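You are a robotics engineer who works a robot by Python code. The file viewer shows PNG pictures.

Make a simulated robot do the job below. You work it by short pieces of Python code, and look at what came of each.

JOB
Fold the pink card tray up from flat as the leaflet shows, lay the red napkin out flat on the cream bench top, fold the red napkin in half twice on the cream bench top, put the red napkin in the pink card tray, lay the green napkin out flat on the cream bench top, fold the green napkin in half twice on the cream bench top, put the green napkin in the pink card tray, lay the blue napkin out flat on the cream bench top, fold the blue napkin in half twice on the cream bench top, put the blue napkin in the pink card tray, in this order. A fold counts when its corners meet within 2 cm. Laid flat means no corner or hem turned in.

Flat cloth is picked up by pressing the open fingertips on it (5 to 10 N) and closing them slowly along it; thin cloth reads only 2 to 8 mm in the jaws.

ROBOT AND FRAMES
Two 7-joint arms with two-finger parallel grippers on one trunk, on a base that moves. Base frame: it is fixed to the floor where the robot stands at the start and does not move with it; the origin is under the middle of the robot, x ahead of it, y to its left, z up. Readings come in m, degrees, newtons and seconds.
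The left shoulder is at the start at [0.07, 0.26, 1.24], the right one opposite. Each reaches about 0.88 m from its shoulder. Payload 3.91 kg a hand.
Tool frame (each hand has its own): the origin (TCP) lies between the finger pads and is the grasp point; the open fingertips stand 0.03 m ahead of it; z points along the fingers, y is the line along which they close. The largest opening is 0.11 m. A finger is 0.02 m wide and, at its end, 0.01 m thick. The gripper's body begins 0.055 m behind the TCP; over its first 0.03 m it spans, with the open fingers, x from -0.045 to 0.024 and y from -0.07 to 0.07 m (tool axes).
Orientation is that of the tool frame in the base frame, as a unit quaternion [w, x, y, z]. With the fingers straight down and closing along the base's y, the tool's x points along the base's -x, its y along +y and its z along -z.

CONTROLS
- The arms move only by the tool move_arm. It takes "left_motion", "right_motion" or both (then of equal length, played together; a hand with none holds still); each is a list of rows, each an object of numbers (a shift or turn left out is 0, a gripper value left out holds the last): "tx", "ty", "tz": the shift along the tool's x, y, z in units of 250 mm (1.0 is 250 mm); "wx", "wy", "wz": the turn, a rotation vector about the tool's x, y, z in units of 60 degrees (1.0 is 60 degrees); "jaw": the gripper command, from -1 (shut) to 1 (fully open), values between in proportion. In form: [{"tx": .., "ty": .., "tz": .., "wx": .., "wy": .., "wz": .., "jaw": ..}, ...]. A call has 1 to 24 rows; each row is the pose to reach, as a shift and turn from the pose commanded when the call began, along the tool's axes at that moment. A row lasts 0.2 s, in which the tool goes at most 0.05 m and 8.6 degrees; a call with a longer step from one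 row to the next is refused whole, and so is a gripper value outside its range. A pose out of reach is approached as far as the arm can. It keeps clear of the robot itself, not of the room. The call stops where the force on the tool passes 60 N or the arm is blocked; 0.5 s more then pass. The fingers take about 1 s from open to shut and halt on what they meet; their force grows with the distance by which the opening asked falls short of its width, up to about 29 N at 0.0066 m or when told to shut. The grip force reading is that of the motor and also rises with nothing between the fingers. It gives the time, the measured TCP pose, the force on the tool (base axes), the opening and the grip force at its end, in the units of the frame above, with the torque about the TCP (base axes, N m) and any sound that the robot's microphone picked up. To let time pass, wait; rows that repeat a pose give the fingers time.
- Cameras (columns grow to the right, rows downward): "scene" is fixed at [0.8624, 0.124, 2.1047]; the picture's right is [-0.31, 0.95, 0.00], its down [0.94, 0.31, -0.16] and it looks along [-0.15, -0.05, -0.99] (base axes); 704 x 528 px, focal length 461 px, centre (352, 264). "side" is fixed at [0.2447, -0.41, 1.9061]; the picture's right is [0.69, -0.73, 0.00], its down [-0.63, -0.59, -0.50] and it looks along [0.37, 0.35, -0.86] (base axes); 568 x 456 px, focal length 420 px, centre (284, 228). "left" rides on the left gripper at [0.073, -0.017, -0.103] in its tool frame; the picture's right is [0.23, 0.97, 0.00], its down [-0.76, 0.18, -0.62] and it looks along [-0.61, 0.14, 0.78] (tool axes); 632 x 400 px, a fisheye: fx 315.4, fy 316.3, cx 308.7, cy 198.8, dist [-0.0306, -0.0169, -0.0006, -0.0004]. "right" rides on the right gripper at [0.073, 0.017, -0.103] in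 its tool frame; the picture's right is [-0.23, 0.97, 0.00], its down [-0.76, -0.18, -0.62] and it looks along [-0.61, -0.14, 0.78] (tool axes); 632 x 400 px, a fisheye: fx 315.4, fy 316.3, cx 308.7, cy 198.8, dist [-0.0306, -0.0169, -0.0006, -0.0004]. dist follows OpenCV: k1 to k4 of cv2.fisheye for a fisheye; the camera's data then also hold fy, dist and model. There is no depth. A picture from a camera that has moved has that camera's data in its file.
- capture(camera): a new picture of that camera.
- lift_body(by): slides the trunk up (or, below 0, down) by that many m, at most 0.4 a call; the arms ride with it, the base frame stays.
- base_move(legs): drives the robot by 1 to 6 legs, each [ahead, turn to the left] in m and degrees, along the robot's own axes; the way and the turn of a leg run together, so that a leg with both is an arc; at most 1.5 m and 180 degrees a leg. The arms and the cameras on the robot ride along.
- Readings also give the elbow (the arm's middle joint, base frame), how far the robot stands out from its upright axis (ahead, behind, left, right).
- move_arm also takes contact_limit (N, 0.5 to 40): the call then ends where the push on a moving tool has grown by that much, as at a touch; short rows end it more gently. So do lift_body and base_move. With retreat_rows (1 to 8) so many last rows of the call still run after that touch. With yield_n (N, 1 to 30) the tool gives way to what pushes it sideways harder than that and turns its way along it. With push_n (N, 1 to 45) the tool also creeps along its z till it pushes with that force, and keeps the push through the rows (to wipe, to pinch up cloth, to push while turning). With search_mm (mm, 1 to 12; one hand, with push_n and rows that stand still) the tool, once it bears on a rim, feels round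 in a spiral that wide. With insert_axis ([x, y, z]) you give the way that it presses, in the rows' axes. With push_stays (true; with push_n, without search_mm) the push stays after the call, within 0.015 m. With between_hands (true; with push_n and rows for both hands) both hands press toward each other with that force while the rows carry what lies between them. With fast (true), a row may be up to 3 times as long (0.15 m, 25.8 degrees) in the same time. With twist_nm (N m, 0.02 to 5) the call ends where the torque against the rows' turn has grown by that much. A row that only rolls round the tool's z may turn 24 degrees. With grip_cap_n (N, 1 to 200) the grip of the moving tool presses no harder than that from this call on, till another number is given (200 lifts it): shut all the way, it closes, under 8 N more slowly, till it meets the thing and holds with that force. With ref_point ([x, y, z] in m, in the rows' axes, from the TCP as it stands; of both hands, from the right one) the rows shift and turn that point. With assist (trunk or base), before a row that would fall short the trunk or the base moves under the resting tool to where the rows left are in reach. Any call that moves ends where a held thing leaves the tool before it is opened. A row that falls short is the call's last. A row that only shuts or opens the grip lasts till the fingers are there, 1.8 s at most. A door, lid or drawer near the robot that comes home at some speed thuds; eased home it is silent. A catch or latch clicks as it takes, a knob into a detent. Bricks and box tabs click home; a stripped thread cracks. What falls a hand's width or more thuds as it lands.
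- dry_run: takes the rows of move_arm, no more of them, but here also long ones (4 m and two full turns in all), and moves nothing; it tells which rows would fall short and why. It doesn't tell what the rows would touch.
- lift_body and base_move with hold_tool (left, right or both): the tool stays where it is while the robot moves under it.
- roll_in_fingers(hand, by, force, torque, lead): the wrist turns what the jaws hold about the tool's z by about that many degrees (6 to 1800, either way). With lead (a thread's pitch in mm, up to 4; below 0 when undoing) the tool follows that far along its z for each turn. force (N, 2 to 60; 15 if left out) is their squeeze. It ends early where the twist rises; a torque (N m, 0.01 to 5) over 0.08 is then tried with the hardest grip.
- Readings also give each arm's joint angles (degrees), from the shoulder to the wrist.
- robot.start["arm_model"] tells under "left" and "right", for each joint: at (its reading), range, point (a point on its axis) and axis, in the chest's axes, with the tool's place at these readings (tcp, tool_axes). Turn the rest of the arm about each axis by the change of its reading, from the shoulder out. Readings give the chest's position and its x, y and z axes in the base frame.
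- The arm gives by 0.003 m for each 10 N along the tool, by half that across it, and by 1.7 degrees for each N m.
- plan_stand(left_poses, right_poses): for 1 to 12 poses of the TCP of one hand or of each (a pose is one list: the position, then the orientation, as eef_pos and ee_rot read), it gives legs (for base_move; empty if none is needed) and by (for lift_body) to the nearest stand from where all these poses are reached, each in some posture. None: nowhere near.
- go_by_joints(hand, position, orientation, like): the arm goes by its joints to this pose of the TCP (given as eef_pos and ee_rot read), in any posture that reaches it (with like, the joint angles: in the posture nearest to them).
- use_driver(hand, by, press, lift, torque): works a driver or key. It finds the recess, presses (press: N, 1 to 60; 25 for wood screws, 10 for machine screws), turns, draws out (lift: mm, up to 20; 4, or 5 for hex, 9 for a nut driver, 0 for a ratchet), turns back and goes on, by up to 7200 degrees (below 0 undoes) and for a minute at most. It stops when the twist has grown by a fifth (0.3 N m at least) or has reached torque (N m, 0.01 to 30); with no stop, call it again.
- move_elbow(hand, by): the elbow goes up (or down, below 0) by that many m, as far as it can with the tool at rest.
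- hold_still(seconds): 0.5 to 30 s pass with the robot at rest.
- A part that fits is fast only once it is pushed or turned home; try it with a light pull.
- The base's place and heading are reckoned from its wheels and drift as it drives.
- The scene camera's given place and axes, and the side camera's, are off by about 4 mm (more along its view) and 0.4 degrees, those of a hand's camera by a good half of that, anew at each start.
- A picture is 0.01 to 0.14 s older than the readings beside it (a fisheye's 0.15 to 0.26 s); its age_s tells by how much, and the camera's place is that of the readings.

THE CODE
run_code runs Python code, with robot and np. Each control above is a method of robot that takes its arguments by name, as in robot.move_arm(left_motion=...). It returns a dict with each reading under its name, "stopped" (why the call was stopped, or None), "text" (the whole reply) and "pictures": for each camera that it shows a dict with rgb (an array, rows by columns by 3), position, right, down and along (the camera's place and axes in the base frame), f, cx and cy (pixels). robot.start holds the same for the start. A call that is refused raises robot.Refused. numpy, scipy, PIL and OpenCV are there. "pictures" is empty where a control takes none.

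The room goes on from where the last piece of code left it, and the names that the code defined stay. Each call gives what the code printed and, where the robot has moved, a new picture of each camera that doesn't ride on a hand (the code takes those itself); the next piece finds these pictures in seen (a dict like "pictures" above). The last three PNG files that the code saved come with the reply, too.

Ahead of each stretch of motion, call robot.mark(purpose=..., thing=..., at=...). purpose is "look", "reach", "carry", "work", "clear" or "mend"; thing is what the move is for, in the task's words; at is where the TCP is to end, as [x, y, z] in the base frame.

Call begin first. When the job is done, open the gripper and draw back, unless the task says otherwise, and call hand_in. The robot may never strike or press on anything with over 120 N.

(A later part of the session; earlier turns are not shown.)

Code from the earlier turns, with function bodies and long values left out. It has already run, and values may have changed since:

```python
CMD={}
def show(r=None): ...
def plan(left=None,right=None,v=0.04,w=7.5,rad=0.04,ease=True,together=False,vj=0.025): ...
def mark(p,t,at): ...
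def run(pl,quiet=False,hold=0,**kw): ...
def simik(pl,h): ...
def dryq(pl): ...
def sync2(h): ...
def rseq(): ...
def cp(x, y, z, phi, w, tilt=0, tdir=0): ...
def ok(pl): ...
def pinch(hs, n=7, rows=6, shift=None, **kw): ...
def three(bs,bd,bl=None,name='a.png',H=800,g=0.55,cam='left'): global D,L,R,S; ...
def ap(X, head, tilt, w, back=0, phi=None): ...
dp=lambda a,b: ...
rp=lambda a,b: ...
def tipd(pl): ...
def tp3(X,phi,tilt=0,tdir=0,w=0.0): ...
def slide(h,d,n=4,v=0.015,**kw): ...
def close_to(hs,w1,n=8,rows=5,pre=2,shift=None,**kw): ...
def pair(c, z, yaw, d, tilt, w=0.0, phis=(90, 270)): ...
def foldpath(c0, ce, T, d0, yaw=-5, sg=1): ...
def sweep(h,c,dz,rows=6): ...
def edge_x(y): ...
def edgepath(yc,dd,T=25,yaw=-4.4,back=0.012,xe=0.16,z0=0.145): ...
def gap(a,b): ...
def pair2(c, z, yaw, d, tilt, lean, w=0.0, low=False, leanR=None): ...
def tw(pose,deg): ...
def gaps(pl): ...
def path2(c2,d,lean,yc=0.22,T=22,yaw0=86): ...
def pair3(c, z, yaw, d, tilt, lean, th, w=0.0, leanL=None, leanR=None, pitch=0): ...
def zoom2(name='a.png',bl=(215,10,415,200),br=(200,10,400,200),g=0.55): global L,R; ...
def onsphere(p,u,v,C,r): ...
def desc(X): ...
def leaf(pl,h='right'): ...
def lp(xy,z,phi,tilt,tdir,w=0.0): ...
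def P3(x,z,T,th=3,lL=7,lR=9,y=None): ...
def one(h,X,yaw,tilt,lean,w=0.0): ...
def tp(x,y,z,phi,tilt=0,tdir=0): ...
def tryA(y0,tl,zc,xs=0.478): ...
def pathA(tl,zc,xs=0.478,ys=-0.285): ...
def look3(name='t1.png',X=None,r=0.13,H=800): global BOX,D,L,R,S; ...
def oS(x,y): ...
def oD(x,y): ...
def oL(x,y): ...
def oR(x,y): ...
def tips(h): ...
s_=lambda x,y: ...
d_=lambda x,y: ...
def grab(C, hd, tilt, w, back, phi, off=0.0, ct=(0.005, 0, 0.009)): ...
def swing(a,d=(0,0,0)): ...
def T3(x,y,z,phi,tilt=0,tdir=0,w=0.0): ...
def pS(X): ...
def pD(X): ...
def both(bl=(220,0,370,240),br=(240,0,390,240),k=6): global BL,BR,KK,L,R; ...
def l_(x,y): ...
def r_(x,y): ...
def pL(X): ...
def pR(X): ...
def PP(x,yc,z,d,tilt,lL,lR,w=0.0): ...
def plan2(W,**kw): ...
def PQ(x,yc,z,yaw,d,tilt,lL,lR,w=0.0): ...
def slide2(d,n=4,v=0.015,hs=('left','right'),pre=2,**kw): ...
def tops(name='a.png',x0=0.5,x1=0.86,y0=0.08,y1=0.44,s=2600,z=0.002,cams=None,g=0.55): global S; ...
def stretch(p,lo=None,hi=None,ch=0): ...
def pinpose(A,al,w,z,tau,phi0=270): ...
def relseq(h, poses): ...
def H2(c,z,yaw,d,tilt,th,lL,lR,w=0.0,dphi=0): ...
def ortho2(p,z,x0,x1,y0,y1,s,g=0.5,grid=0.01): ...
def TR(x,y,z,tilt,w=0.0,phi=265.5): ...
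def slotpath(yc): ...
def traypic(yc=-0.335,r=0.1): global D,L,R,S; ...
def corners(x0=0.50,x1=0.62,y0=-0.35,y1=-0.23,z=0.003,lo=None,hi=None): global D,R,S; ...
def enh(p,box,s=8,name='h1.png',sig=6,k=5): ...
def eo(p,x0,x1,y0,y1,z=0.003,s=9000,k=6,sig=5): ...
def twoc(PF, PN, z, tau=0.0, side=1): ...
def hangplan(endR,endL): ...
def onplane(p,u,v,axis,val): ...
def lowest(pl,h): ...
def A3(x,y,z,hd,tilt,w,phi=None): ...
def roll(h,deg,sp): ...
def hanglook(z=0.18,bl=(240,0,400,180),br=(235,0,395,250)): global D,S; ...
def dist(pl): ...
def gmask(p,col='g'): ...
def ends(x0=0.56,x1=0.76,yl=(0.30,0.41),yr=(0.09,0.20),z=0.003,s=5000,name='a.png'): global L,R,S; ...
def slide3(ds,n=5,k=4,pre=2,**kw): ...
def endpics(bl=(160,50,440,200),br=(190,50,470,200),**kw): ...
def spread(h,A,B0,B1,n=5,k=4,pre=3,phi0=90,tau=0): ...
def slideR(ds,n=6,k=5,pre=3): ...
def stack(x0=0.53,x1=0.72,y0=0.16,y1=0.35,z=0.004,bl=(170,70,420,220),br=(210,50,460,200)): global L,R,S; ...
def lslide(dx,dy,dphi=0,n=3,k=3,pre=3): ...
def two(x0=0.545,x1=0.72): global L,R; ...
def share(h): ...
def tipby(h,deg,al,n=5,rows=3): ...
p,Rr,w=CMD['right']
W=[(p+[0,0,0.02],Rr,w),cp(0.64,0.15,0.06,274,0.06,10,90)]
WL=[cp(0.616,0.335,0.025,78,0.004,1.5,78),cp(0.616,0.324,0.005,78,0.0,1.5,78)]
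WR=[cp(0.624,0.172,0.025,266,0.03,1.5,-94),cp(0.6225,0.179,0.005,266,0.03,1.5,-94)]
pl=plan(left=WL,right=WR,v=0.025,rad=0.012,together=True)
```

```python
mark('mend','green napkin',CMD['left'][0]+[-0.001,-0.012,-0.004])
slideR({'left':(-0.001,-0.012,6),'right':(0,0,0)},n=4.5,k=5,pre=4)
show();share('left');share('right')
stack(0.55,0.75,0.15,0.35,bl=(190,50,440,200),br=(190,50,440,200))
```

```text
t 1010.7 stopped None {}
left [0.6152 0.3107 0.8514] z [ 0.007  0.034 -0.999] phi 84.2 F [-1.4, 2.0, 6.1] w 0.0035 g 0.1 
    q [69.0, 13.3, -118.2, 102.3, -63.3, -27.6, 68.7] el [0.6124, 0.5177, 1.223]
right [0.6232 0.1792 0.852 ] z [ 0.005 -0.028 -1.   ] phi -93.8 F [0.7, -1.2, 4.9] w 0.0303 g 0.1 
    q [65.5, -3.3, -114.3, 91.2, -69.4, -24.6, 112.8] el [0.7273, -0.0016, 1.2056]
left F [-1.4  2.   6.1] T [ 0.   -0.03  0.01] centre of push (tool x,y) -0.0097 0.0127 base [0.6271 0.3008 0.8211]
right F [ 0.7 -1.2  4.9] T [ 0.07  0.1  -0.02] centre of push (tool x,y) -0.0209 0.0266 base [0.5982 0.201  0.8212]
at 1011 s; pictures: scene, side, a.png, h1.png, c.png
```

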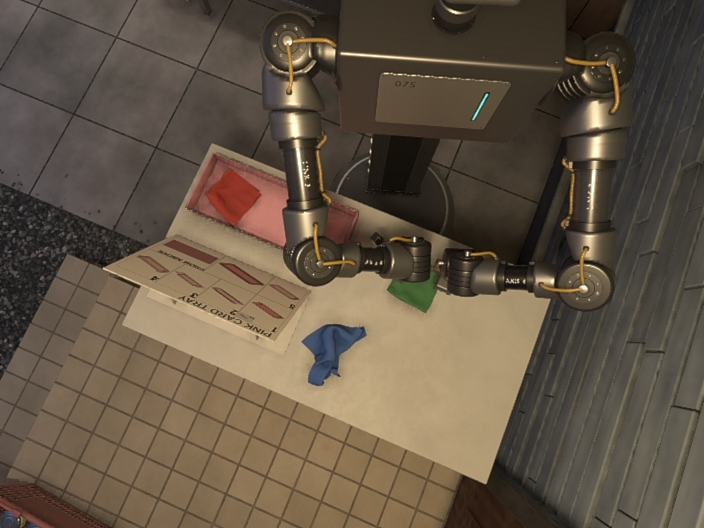

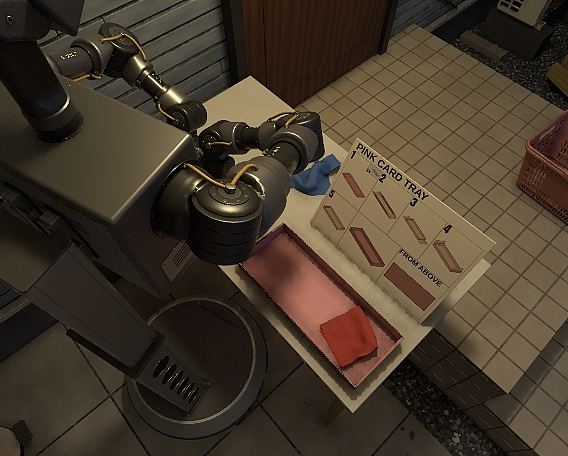

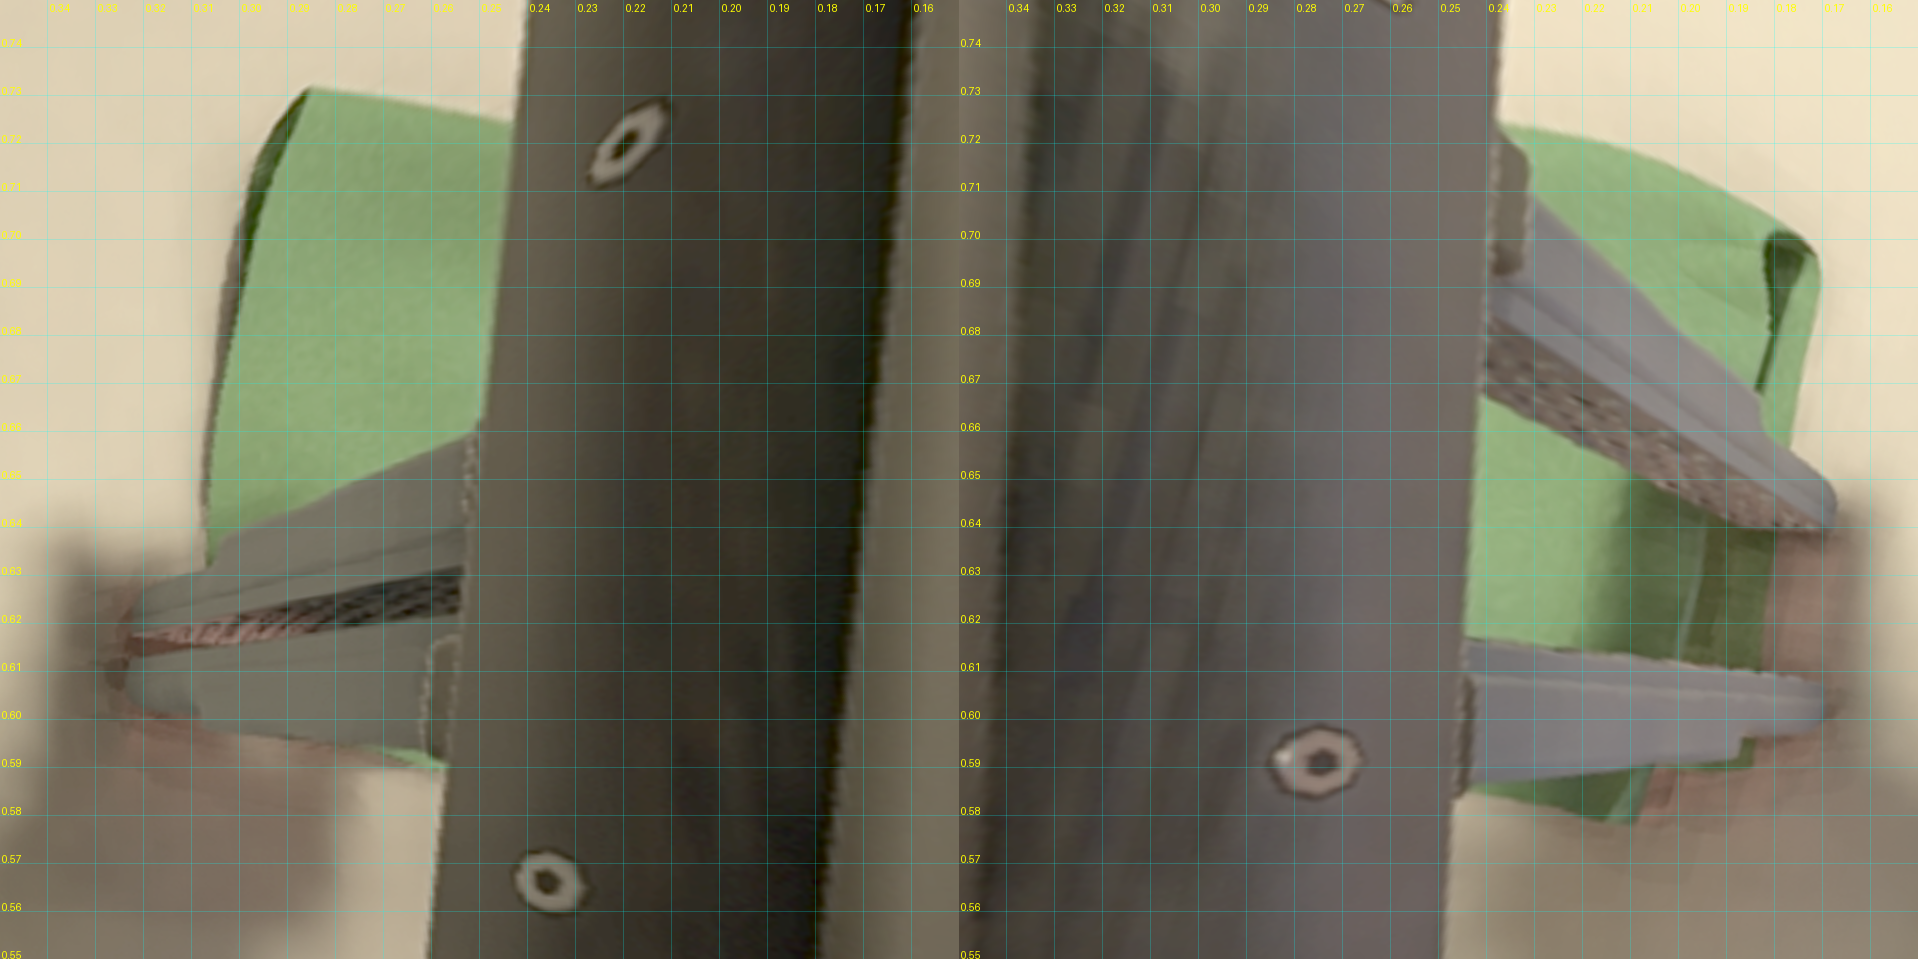

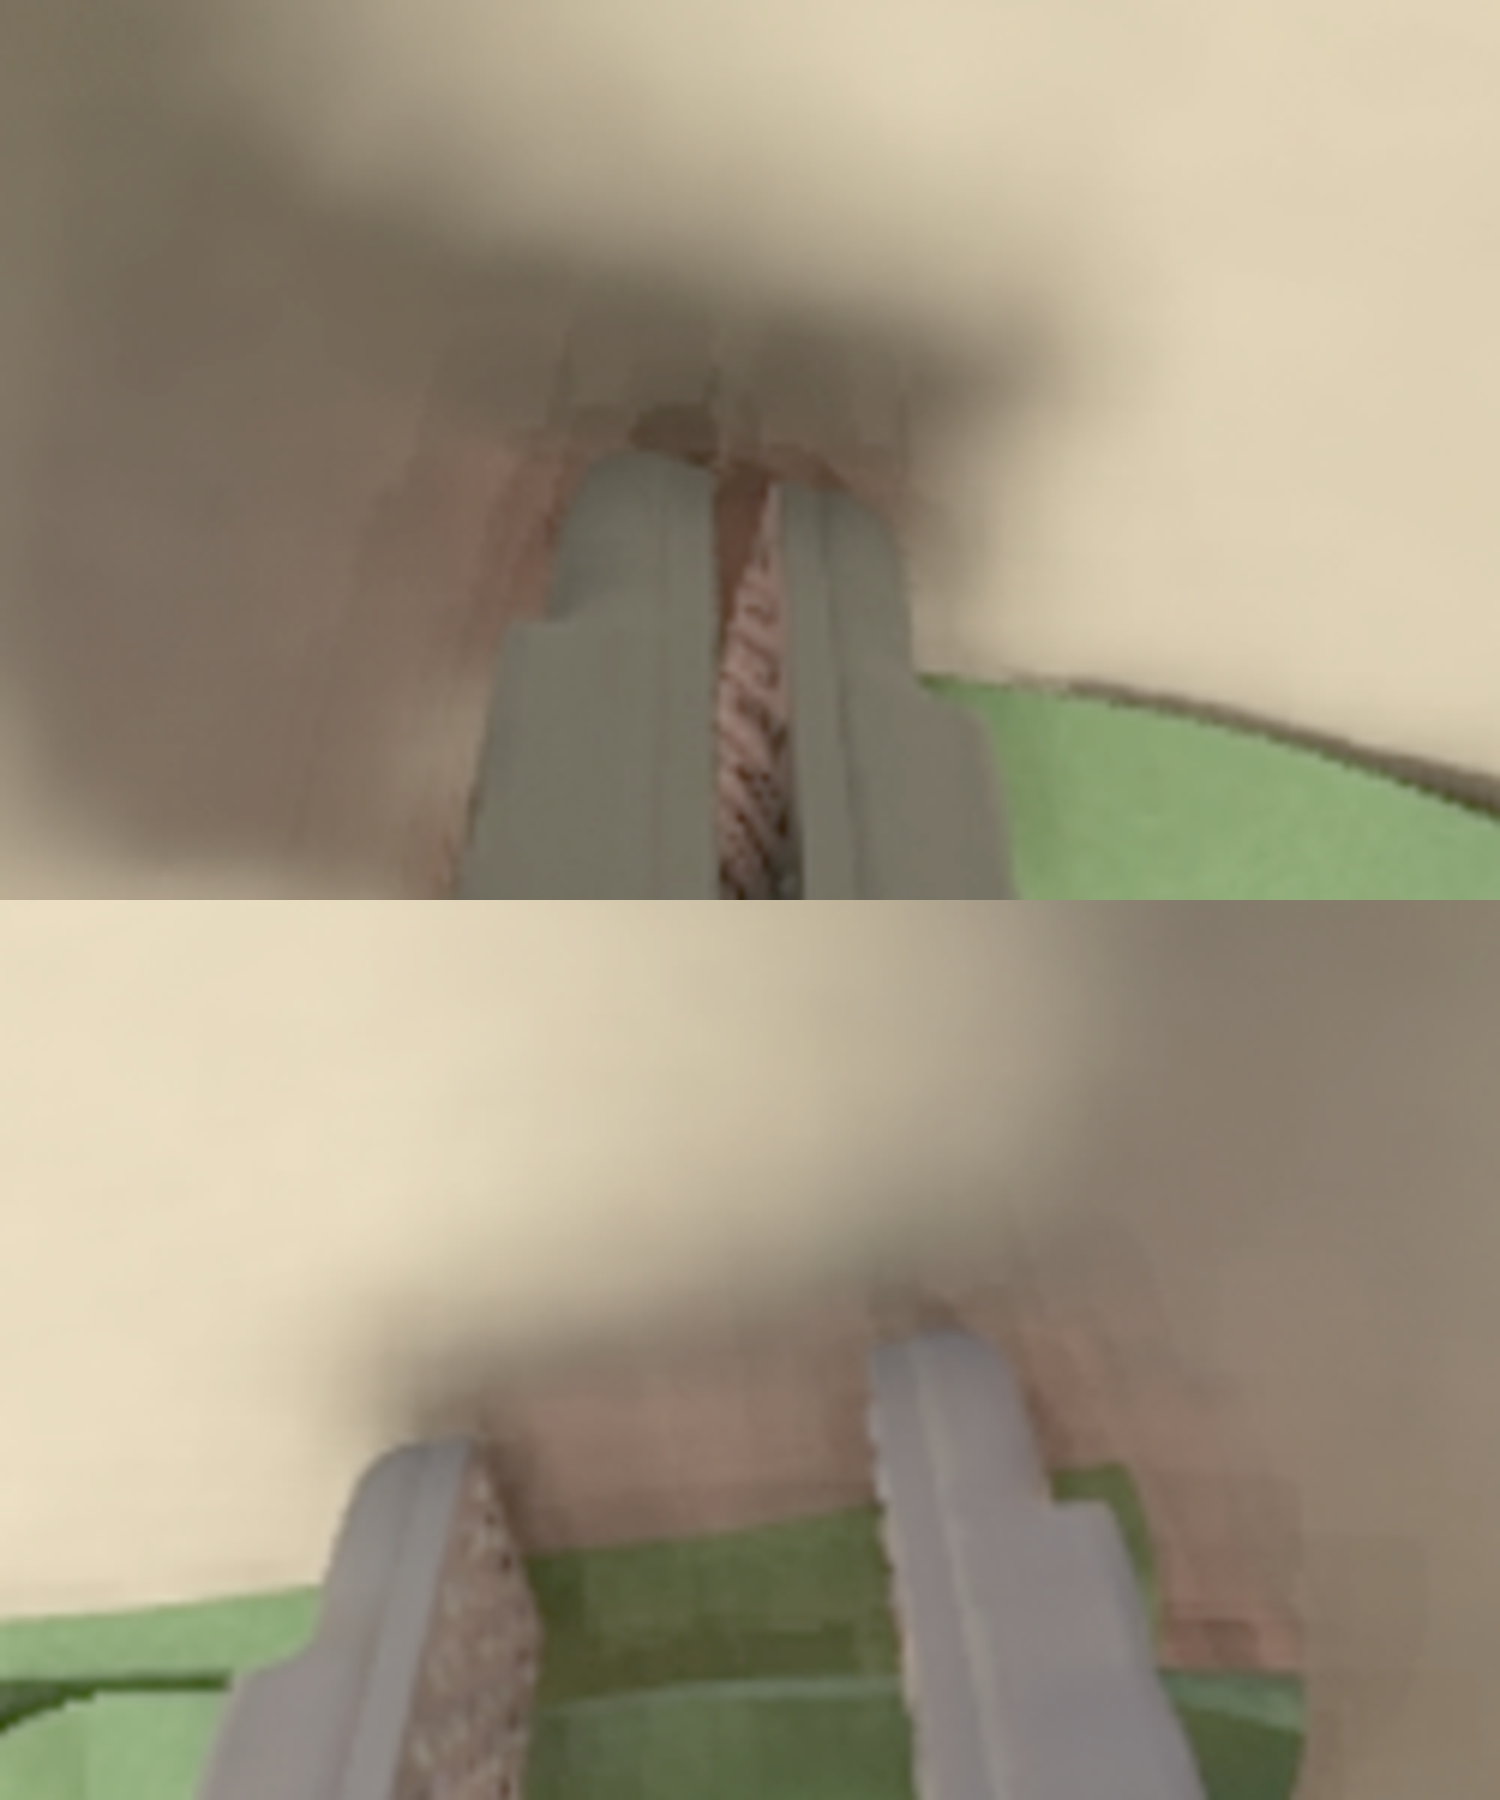

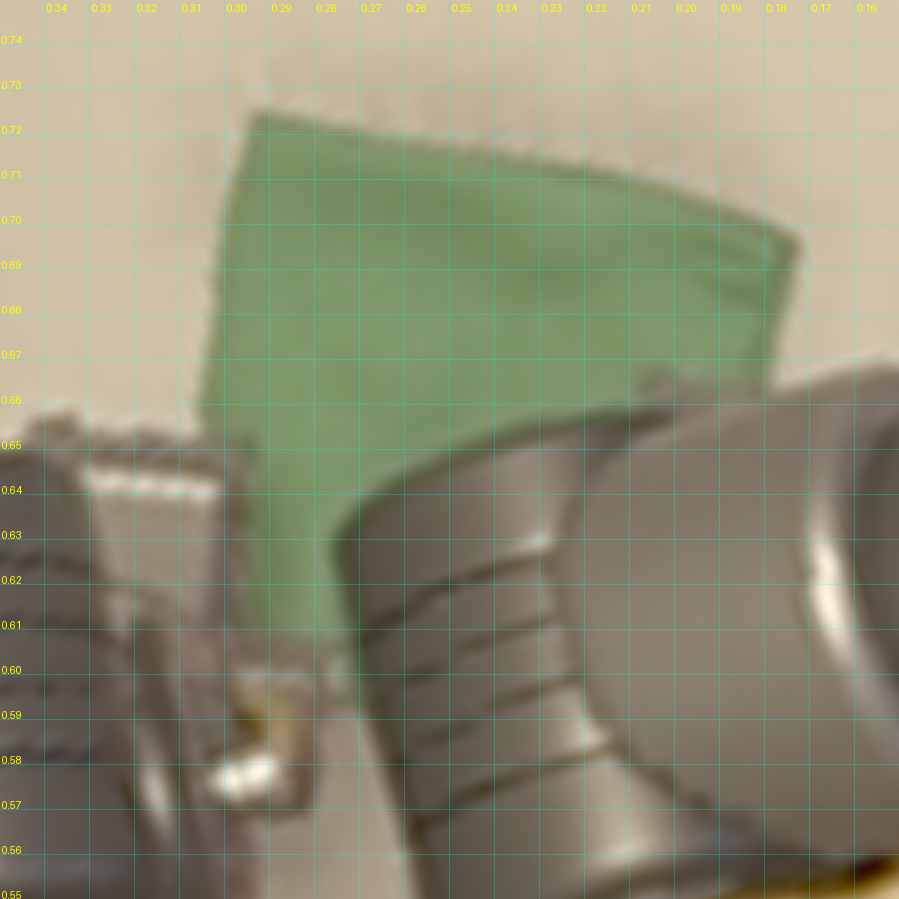

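```python
def lean2(x,y,z,phi,w,lx,ly):
    t=np.hypot(lx,ly);return cp(x,y,z,phi,w,t,np.degrees(np.arctan2(ly,lx)))
p,Rr,w=CMD['right']
for ly in (12,15,18):
    WR=[(p+[0,-0.002,0.018],Rr,w),lean2(0.59,0.195,0.028,262,0.012,-1,ly*0.8),lean2(0.5745,0.219,0.018,260,0.004,-2.5,ly),lean2(0.5745,0.219,0.004,260,0.004,-2.5,ly)]
    pl=plan(right=WR,v=0.022,rad=0.01);print(ly,len(pl['right']),dryq(pl),round(min(gap(tuple(CMD['left']),b) for b in pl['right']),4))
```

```text
12 6 every row is in reach 0.0182
15 7 every row is in reach 0.0227
18 7 every row is in reach 0.0251
at 1011 s; pictures: scene, side
```

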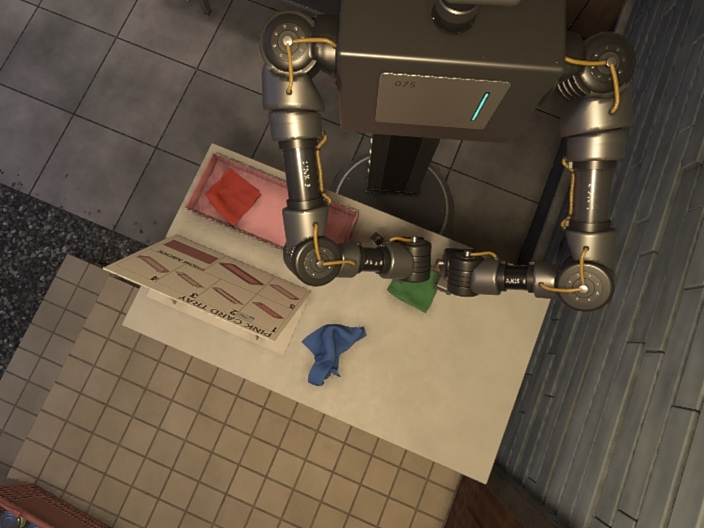

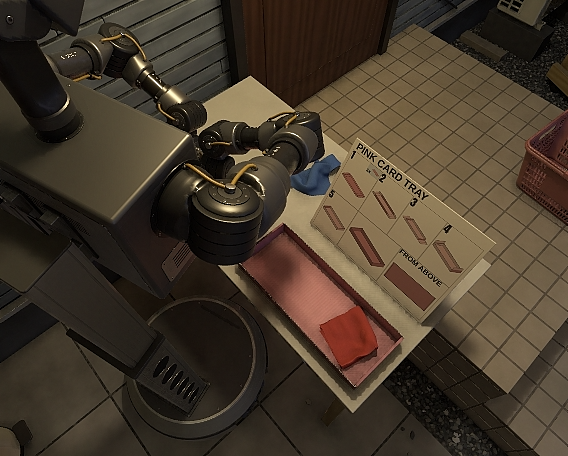

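```python
ly=16
WR=[(p+[0,-0.002,0.018],Rr,w),lean2(0.59,0.195,0.028,262,0.012,-1,ly*0.85),lean2(0.577,0.222,0.018,260,0.004,-2,ly),lean2(0.577,0.222,0.004,260,0.004,-2,ly)]
pl=plan(right=WR,v=0.022,rad=0.01);print(dryq(pl),round(min(gap(tuple(CMD['left']),b) for b in pl['right']),4))
mark('mend','green napkin',WR[-1][0]);run(pl)
stack(0.55,0.75,0.15,0.35,bl=(190,50,440,200),br=(190,50,440,200))
```

```text
every row is in reach 0.0208
t 1012.5 stopped None {}
left [0.6153 0.3104 0.8514] z [ 0.007  0.034 -0.999] phi 84.2 F [0.3, -0.4, 4.5] w 0.0035 g 0.1 
    q [69.0, 13.3, -118.2, 102.3, -63.3, -27.6, 68.7] el [0.6124, 0.5177, 1.223]
right [0.5782 0.2134 0.8562] z [-0.037  0.273 -0.961] phi -101.2 F [1.3, -0.6, 0.0] w 0.0058 g 0.0 
    q [59.1, 3.7, -110.1, 100.8, -54.7, -36.6, 110.4] el [0.723, -0.0498, 1.1695]
at 1013 s; pictures: scene, side, a.png, h1.png, c.png
```

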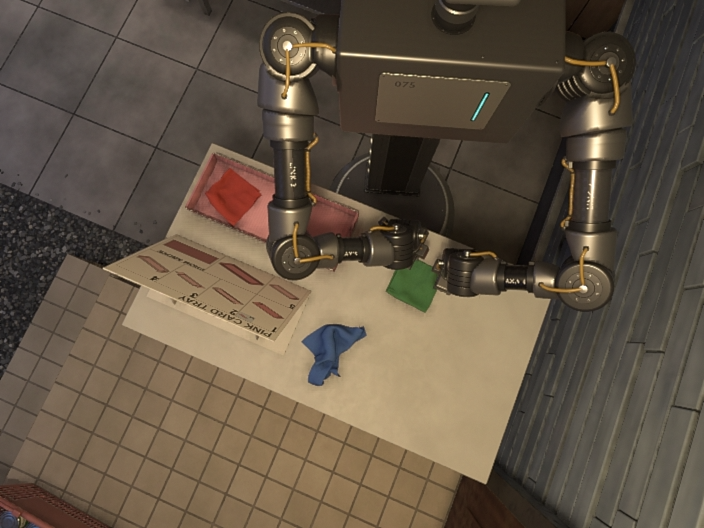

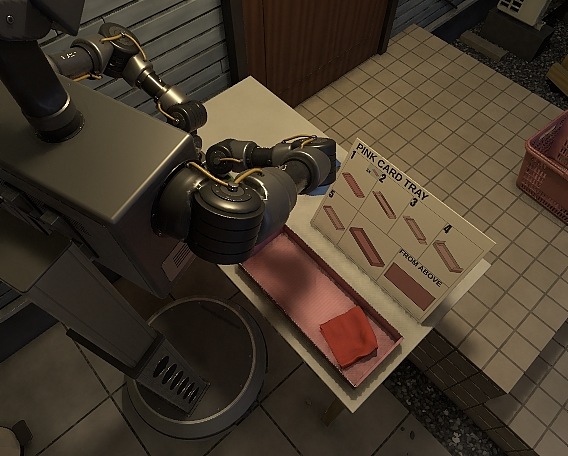

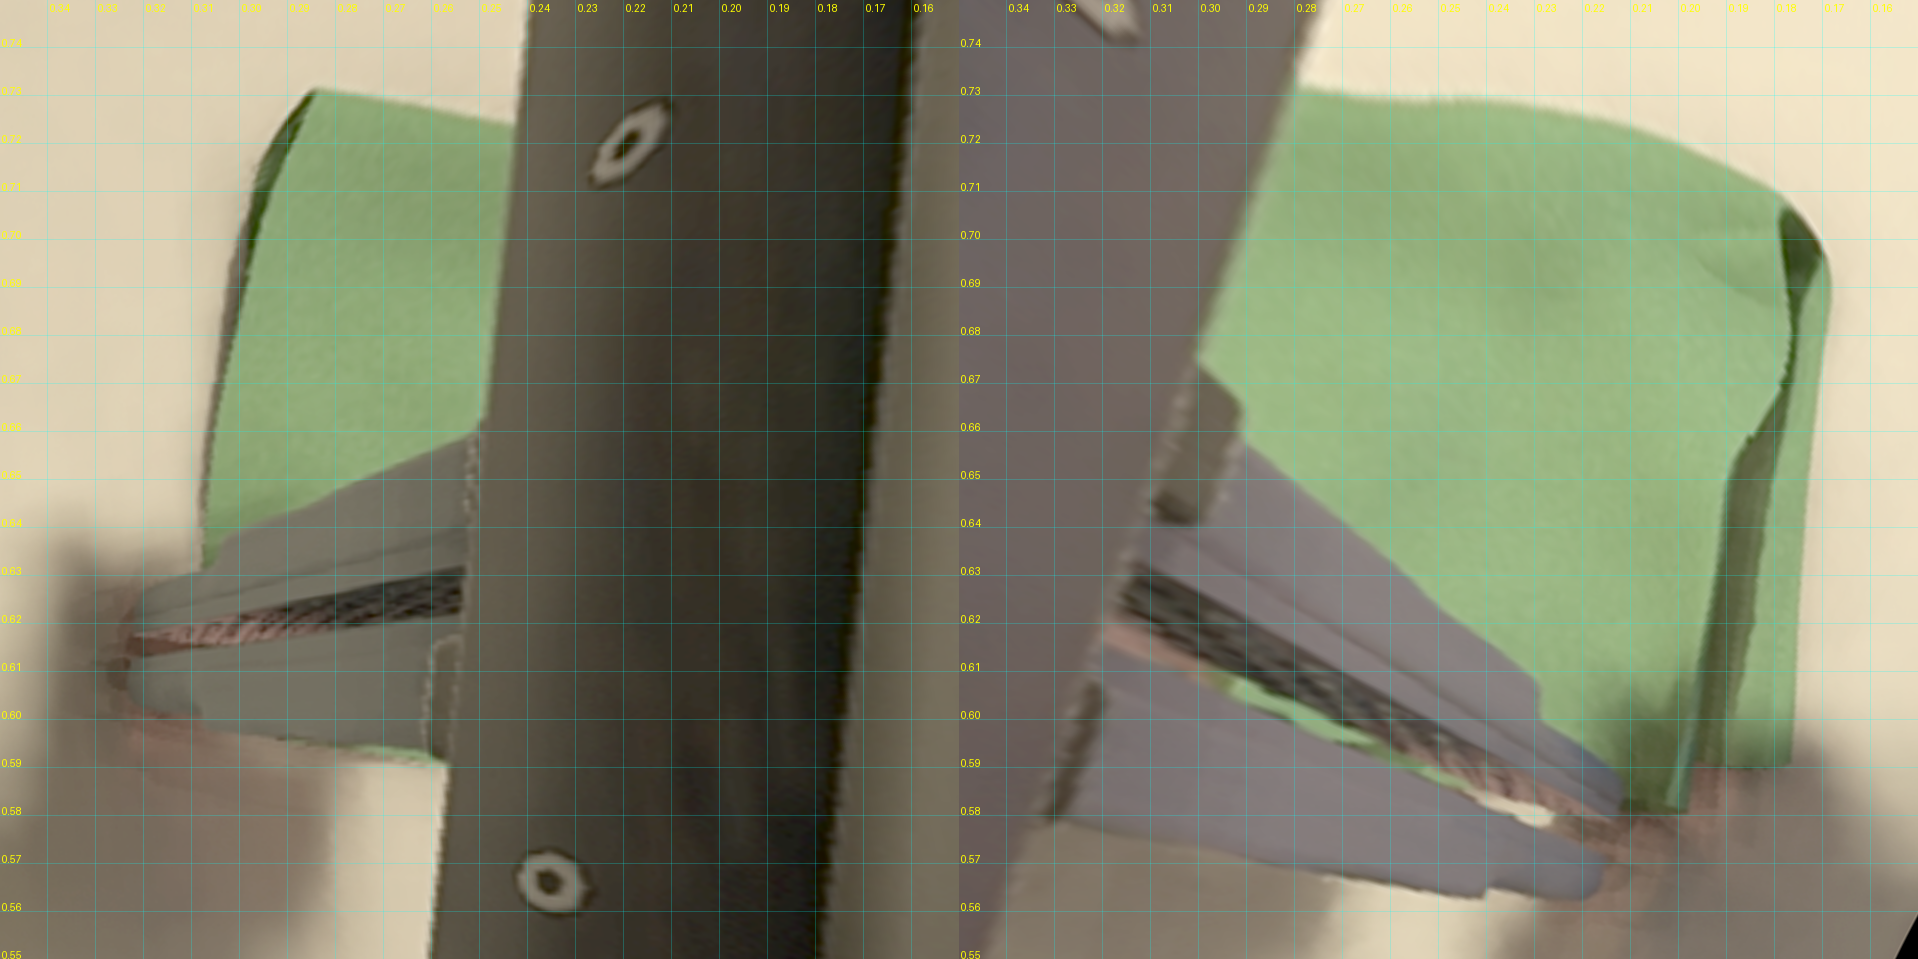

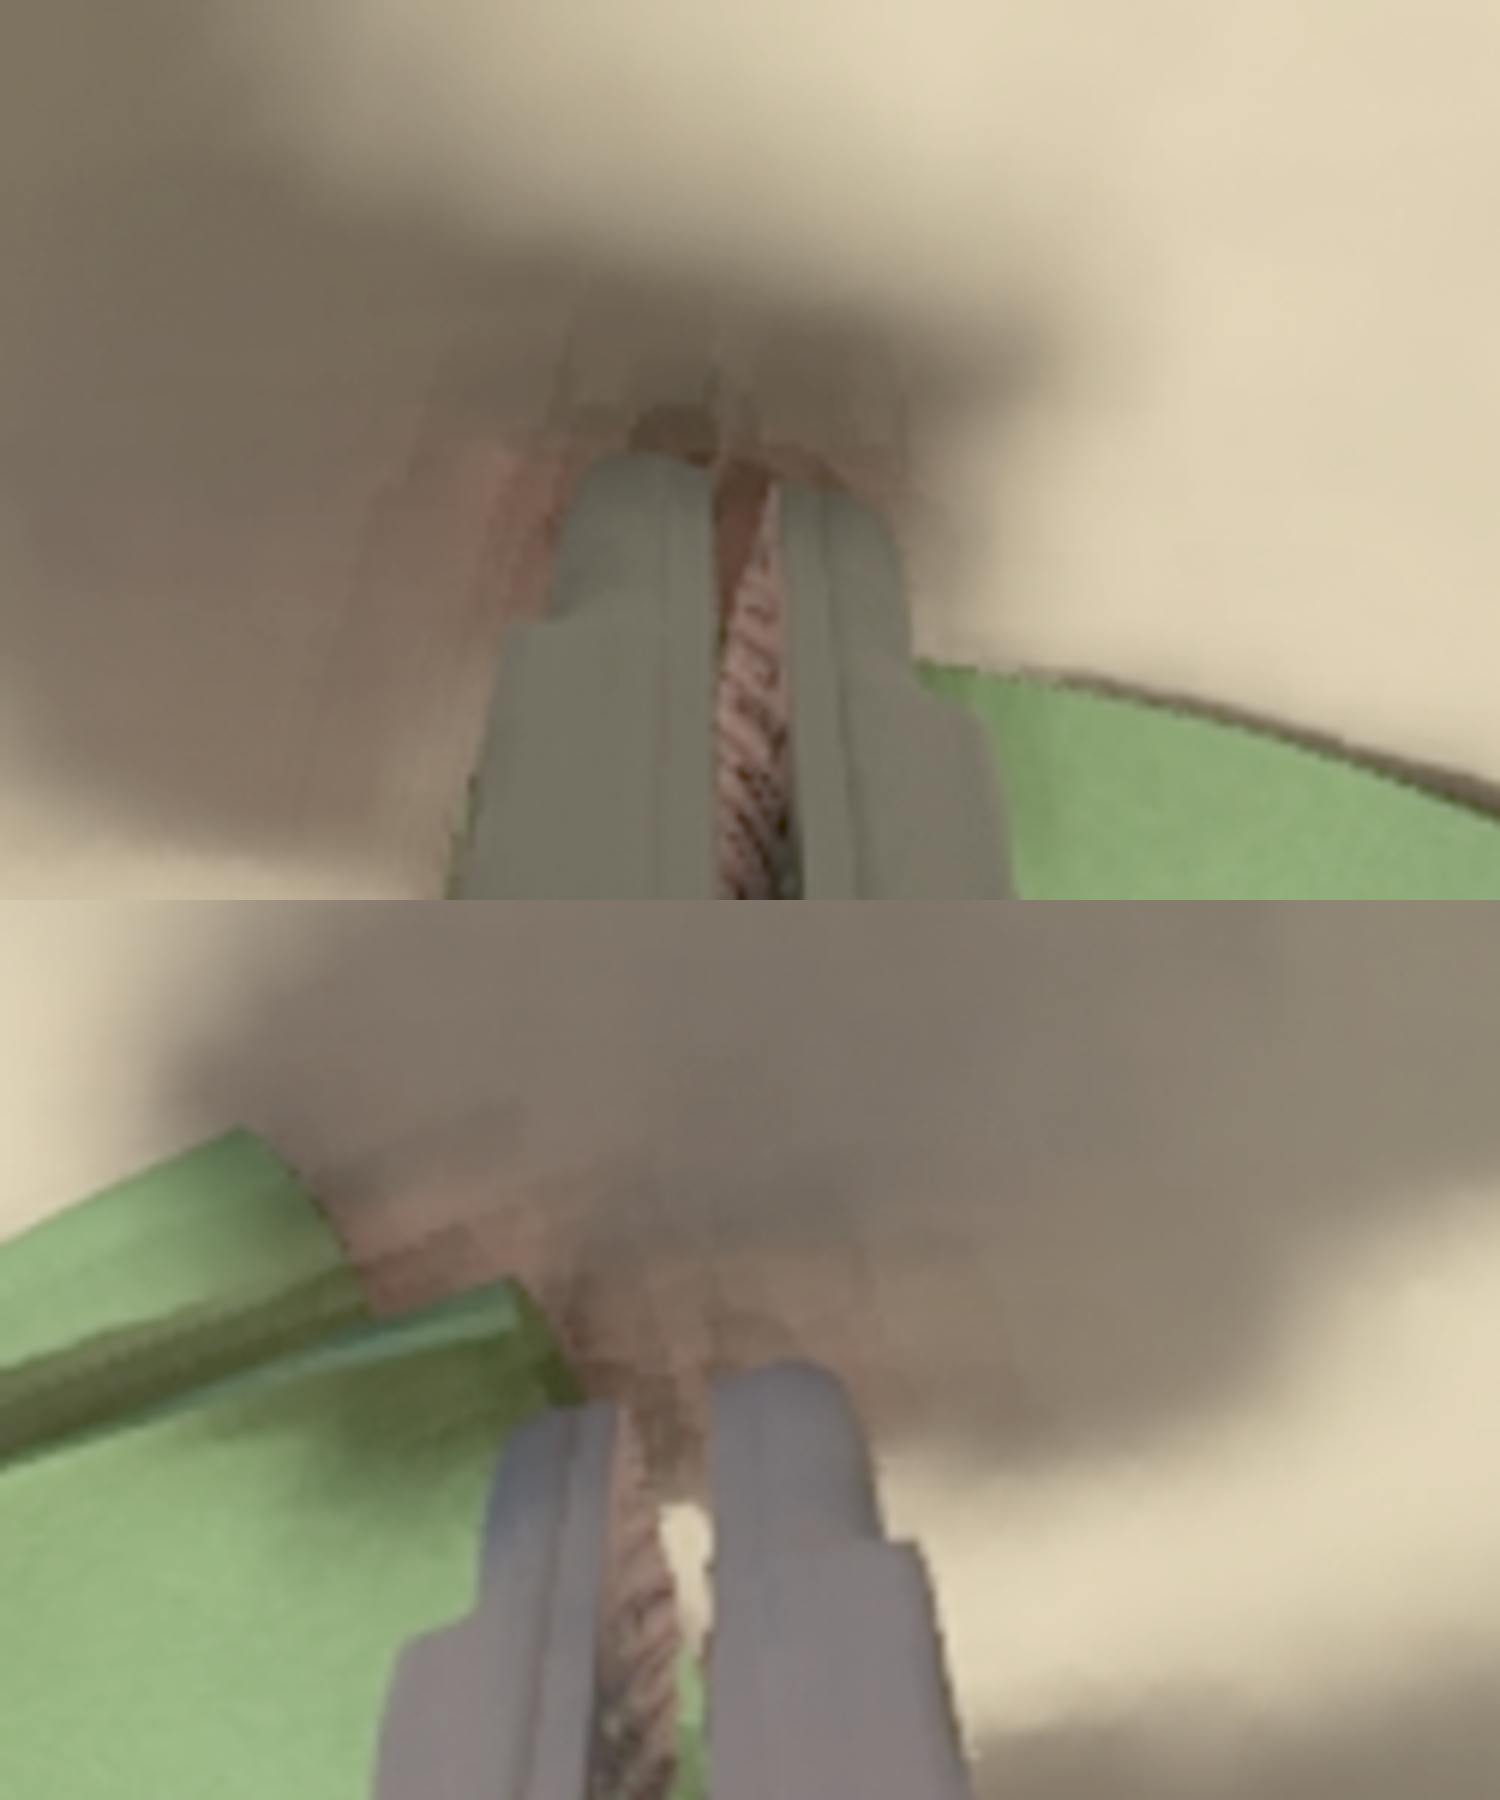

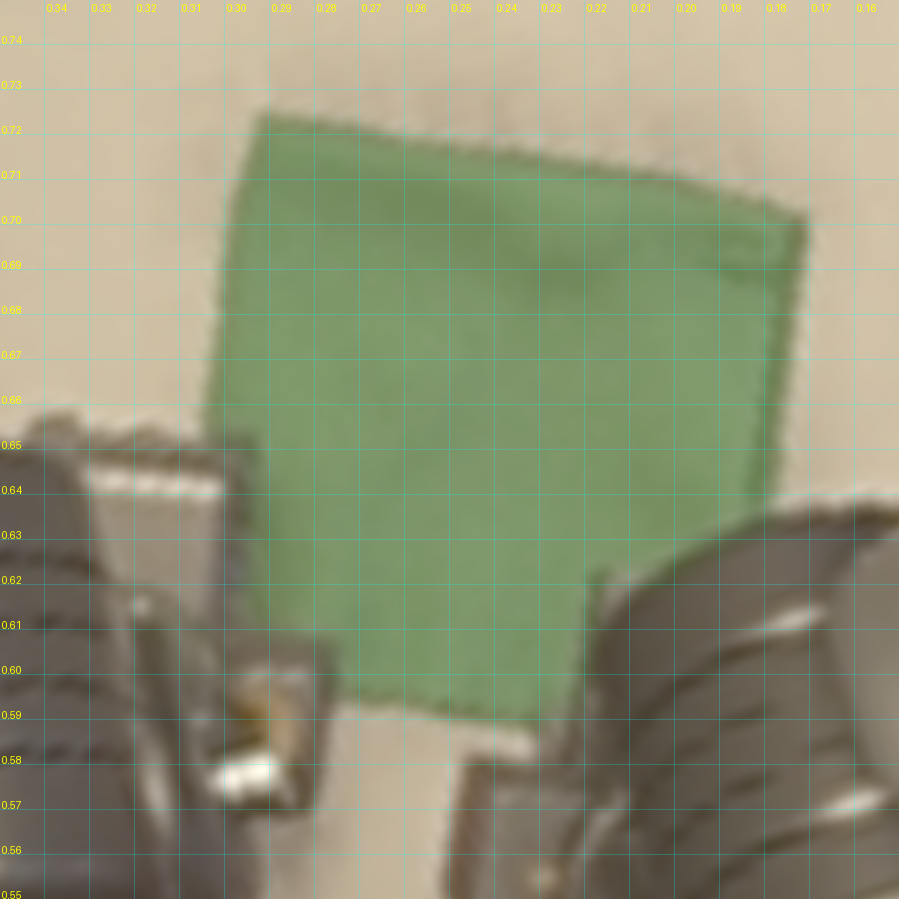

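```python
sync2('left');p,Rr,w=CMD['left'];pr,Rq,wr=CMD['right']
WL=[(p+[0,0.0,0.016],Rr,w),cp(0.62,0.36,0.045,82,0.03,8,-90),cp(0.625,0.385,0.06,80,0.04,10,-90),cp(0.625,0.39,0.06,80,0.04,10,-90)]
WR=[(pr+[0,0,0.016],Rq,wr),cp(0.585,0.205,0.03,280,0.012,8,90),cp(0.592,0.198,0.03,330,0.025),cp(0.594,0.198,0.025,378,0.034)]
pl=plan(left=WL,right=WR,v=0.025,w=8,rad=0.01,together=True);print(len(pl['left']),ok(pl),gaps(pl))
```

```text
NOT OK every row is in reach 0.64
18 False 0.023
at 1013 s; pictures: scene, side
```

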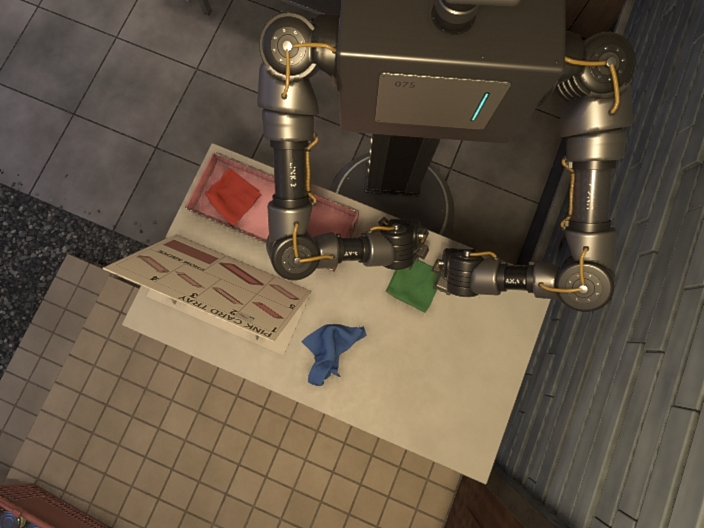

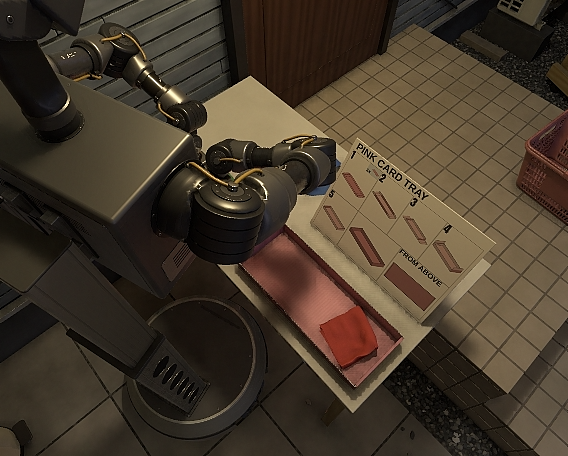

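```python
WL=[(p+[0,0.0,0.016],Rr,w),cp(0.62,0.35,0.04,82,0.03,3,-90),cp(0.62,0.368,0.05,80,0.05,2,-90),cp(0.62,0.37,0.05,80,0.06,2,-90)]
pl=plan(left=WL,right=WR,v=0.025,w=8,rad=0.01,together=True);g=gaps(pl);print(len(pl['left']),g,simik(pl,'left')[0].max())
if ok(pl) and g>=0.018:
    mark('mend','green napkin',WR[-1][0]);run(pl)
    stack(0.55,0.75,0.15,0.35,bl=(220,130,470,280),br=(190,70,440,220))
```

```text
18 0.023 0.59
t 1016.5 stopped None {}
left [0.6186 0.3746 0.9003] z [ 0.001 -0.041 -0.999] phi 80.2 F [0.3, 0.1, 0.0] w 0.0594 g 0.1 
    q [75.1, 26.6, -115.9, 111.6, -61.2, -23.2, 58.0] el [0.5843, 0.5936, 1.2681]
right [0.5941 0.1991 0.8745] z [ 0.  0. -1.] phi 17.8 F [0.1, 0.5, -0.4] w 0.0328 g 0.0 
    q [72.9, -9.8, -122.2, 97.5, -63.0, -20.4, 12.9] el [0.7281, 0.0376, 1.249]
at 1016 s; pictures: scene, side, a.png, h1.png, c.png
```

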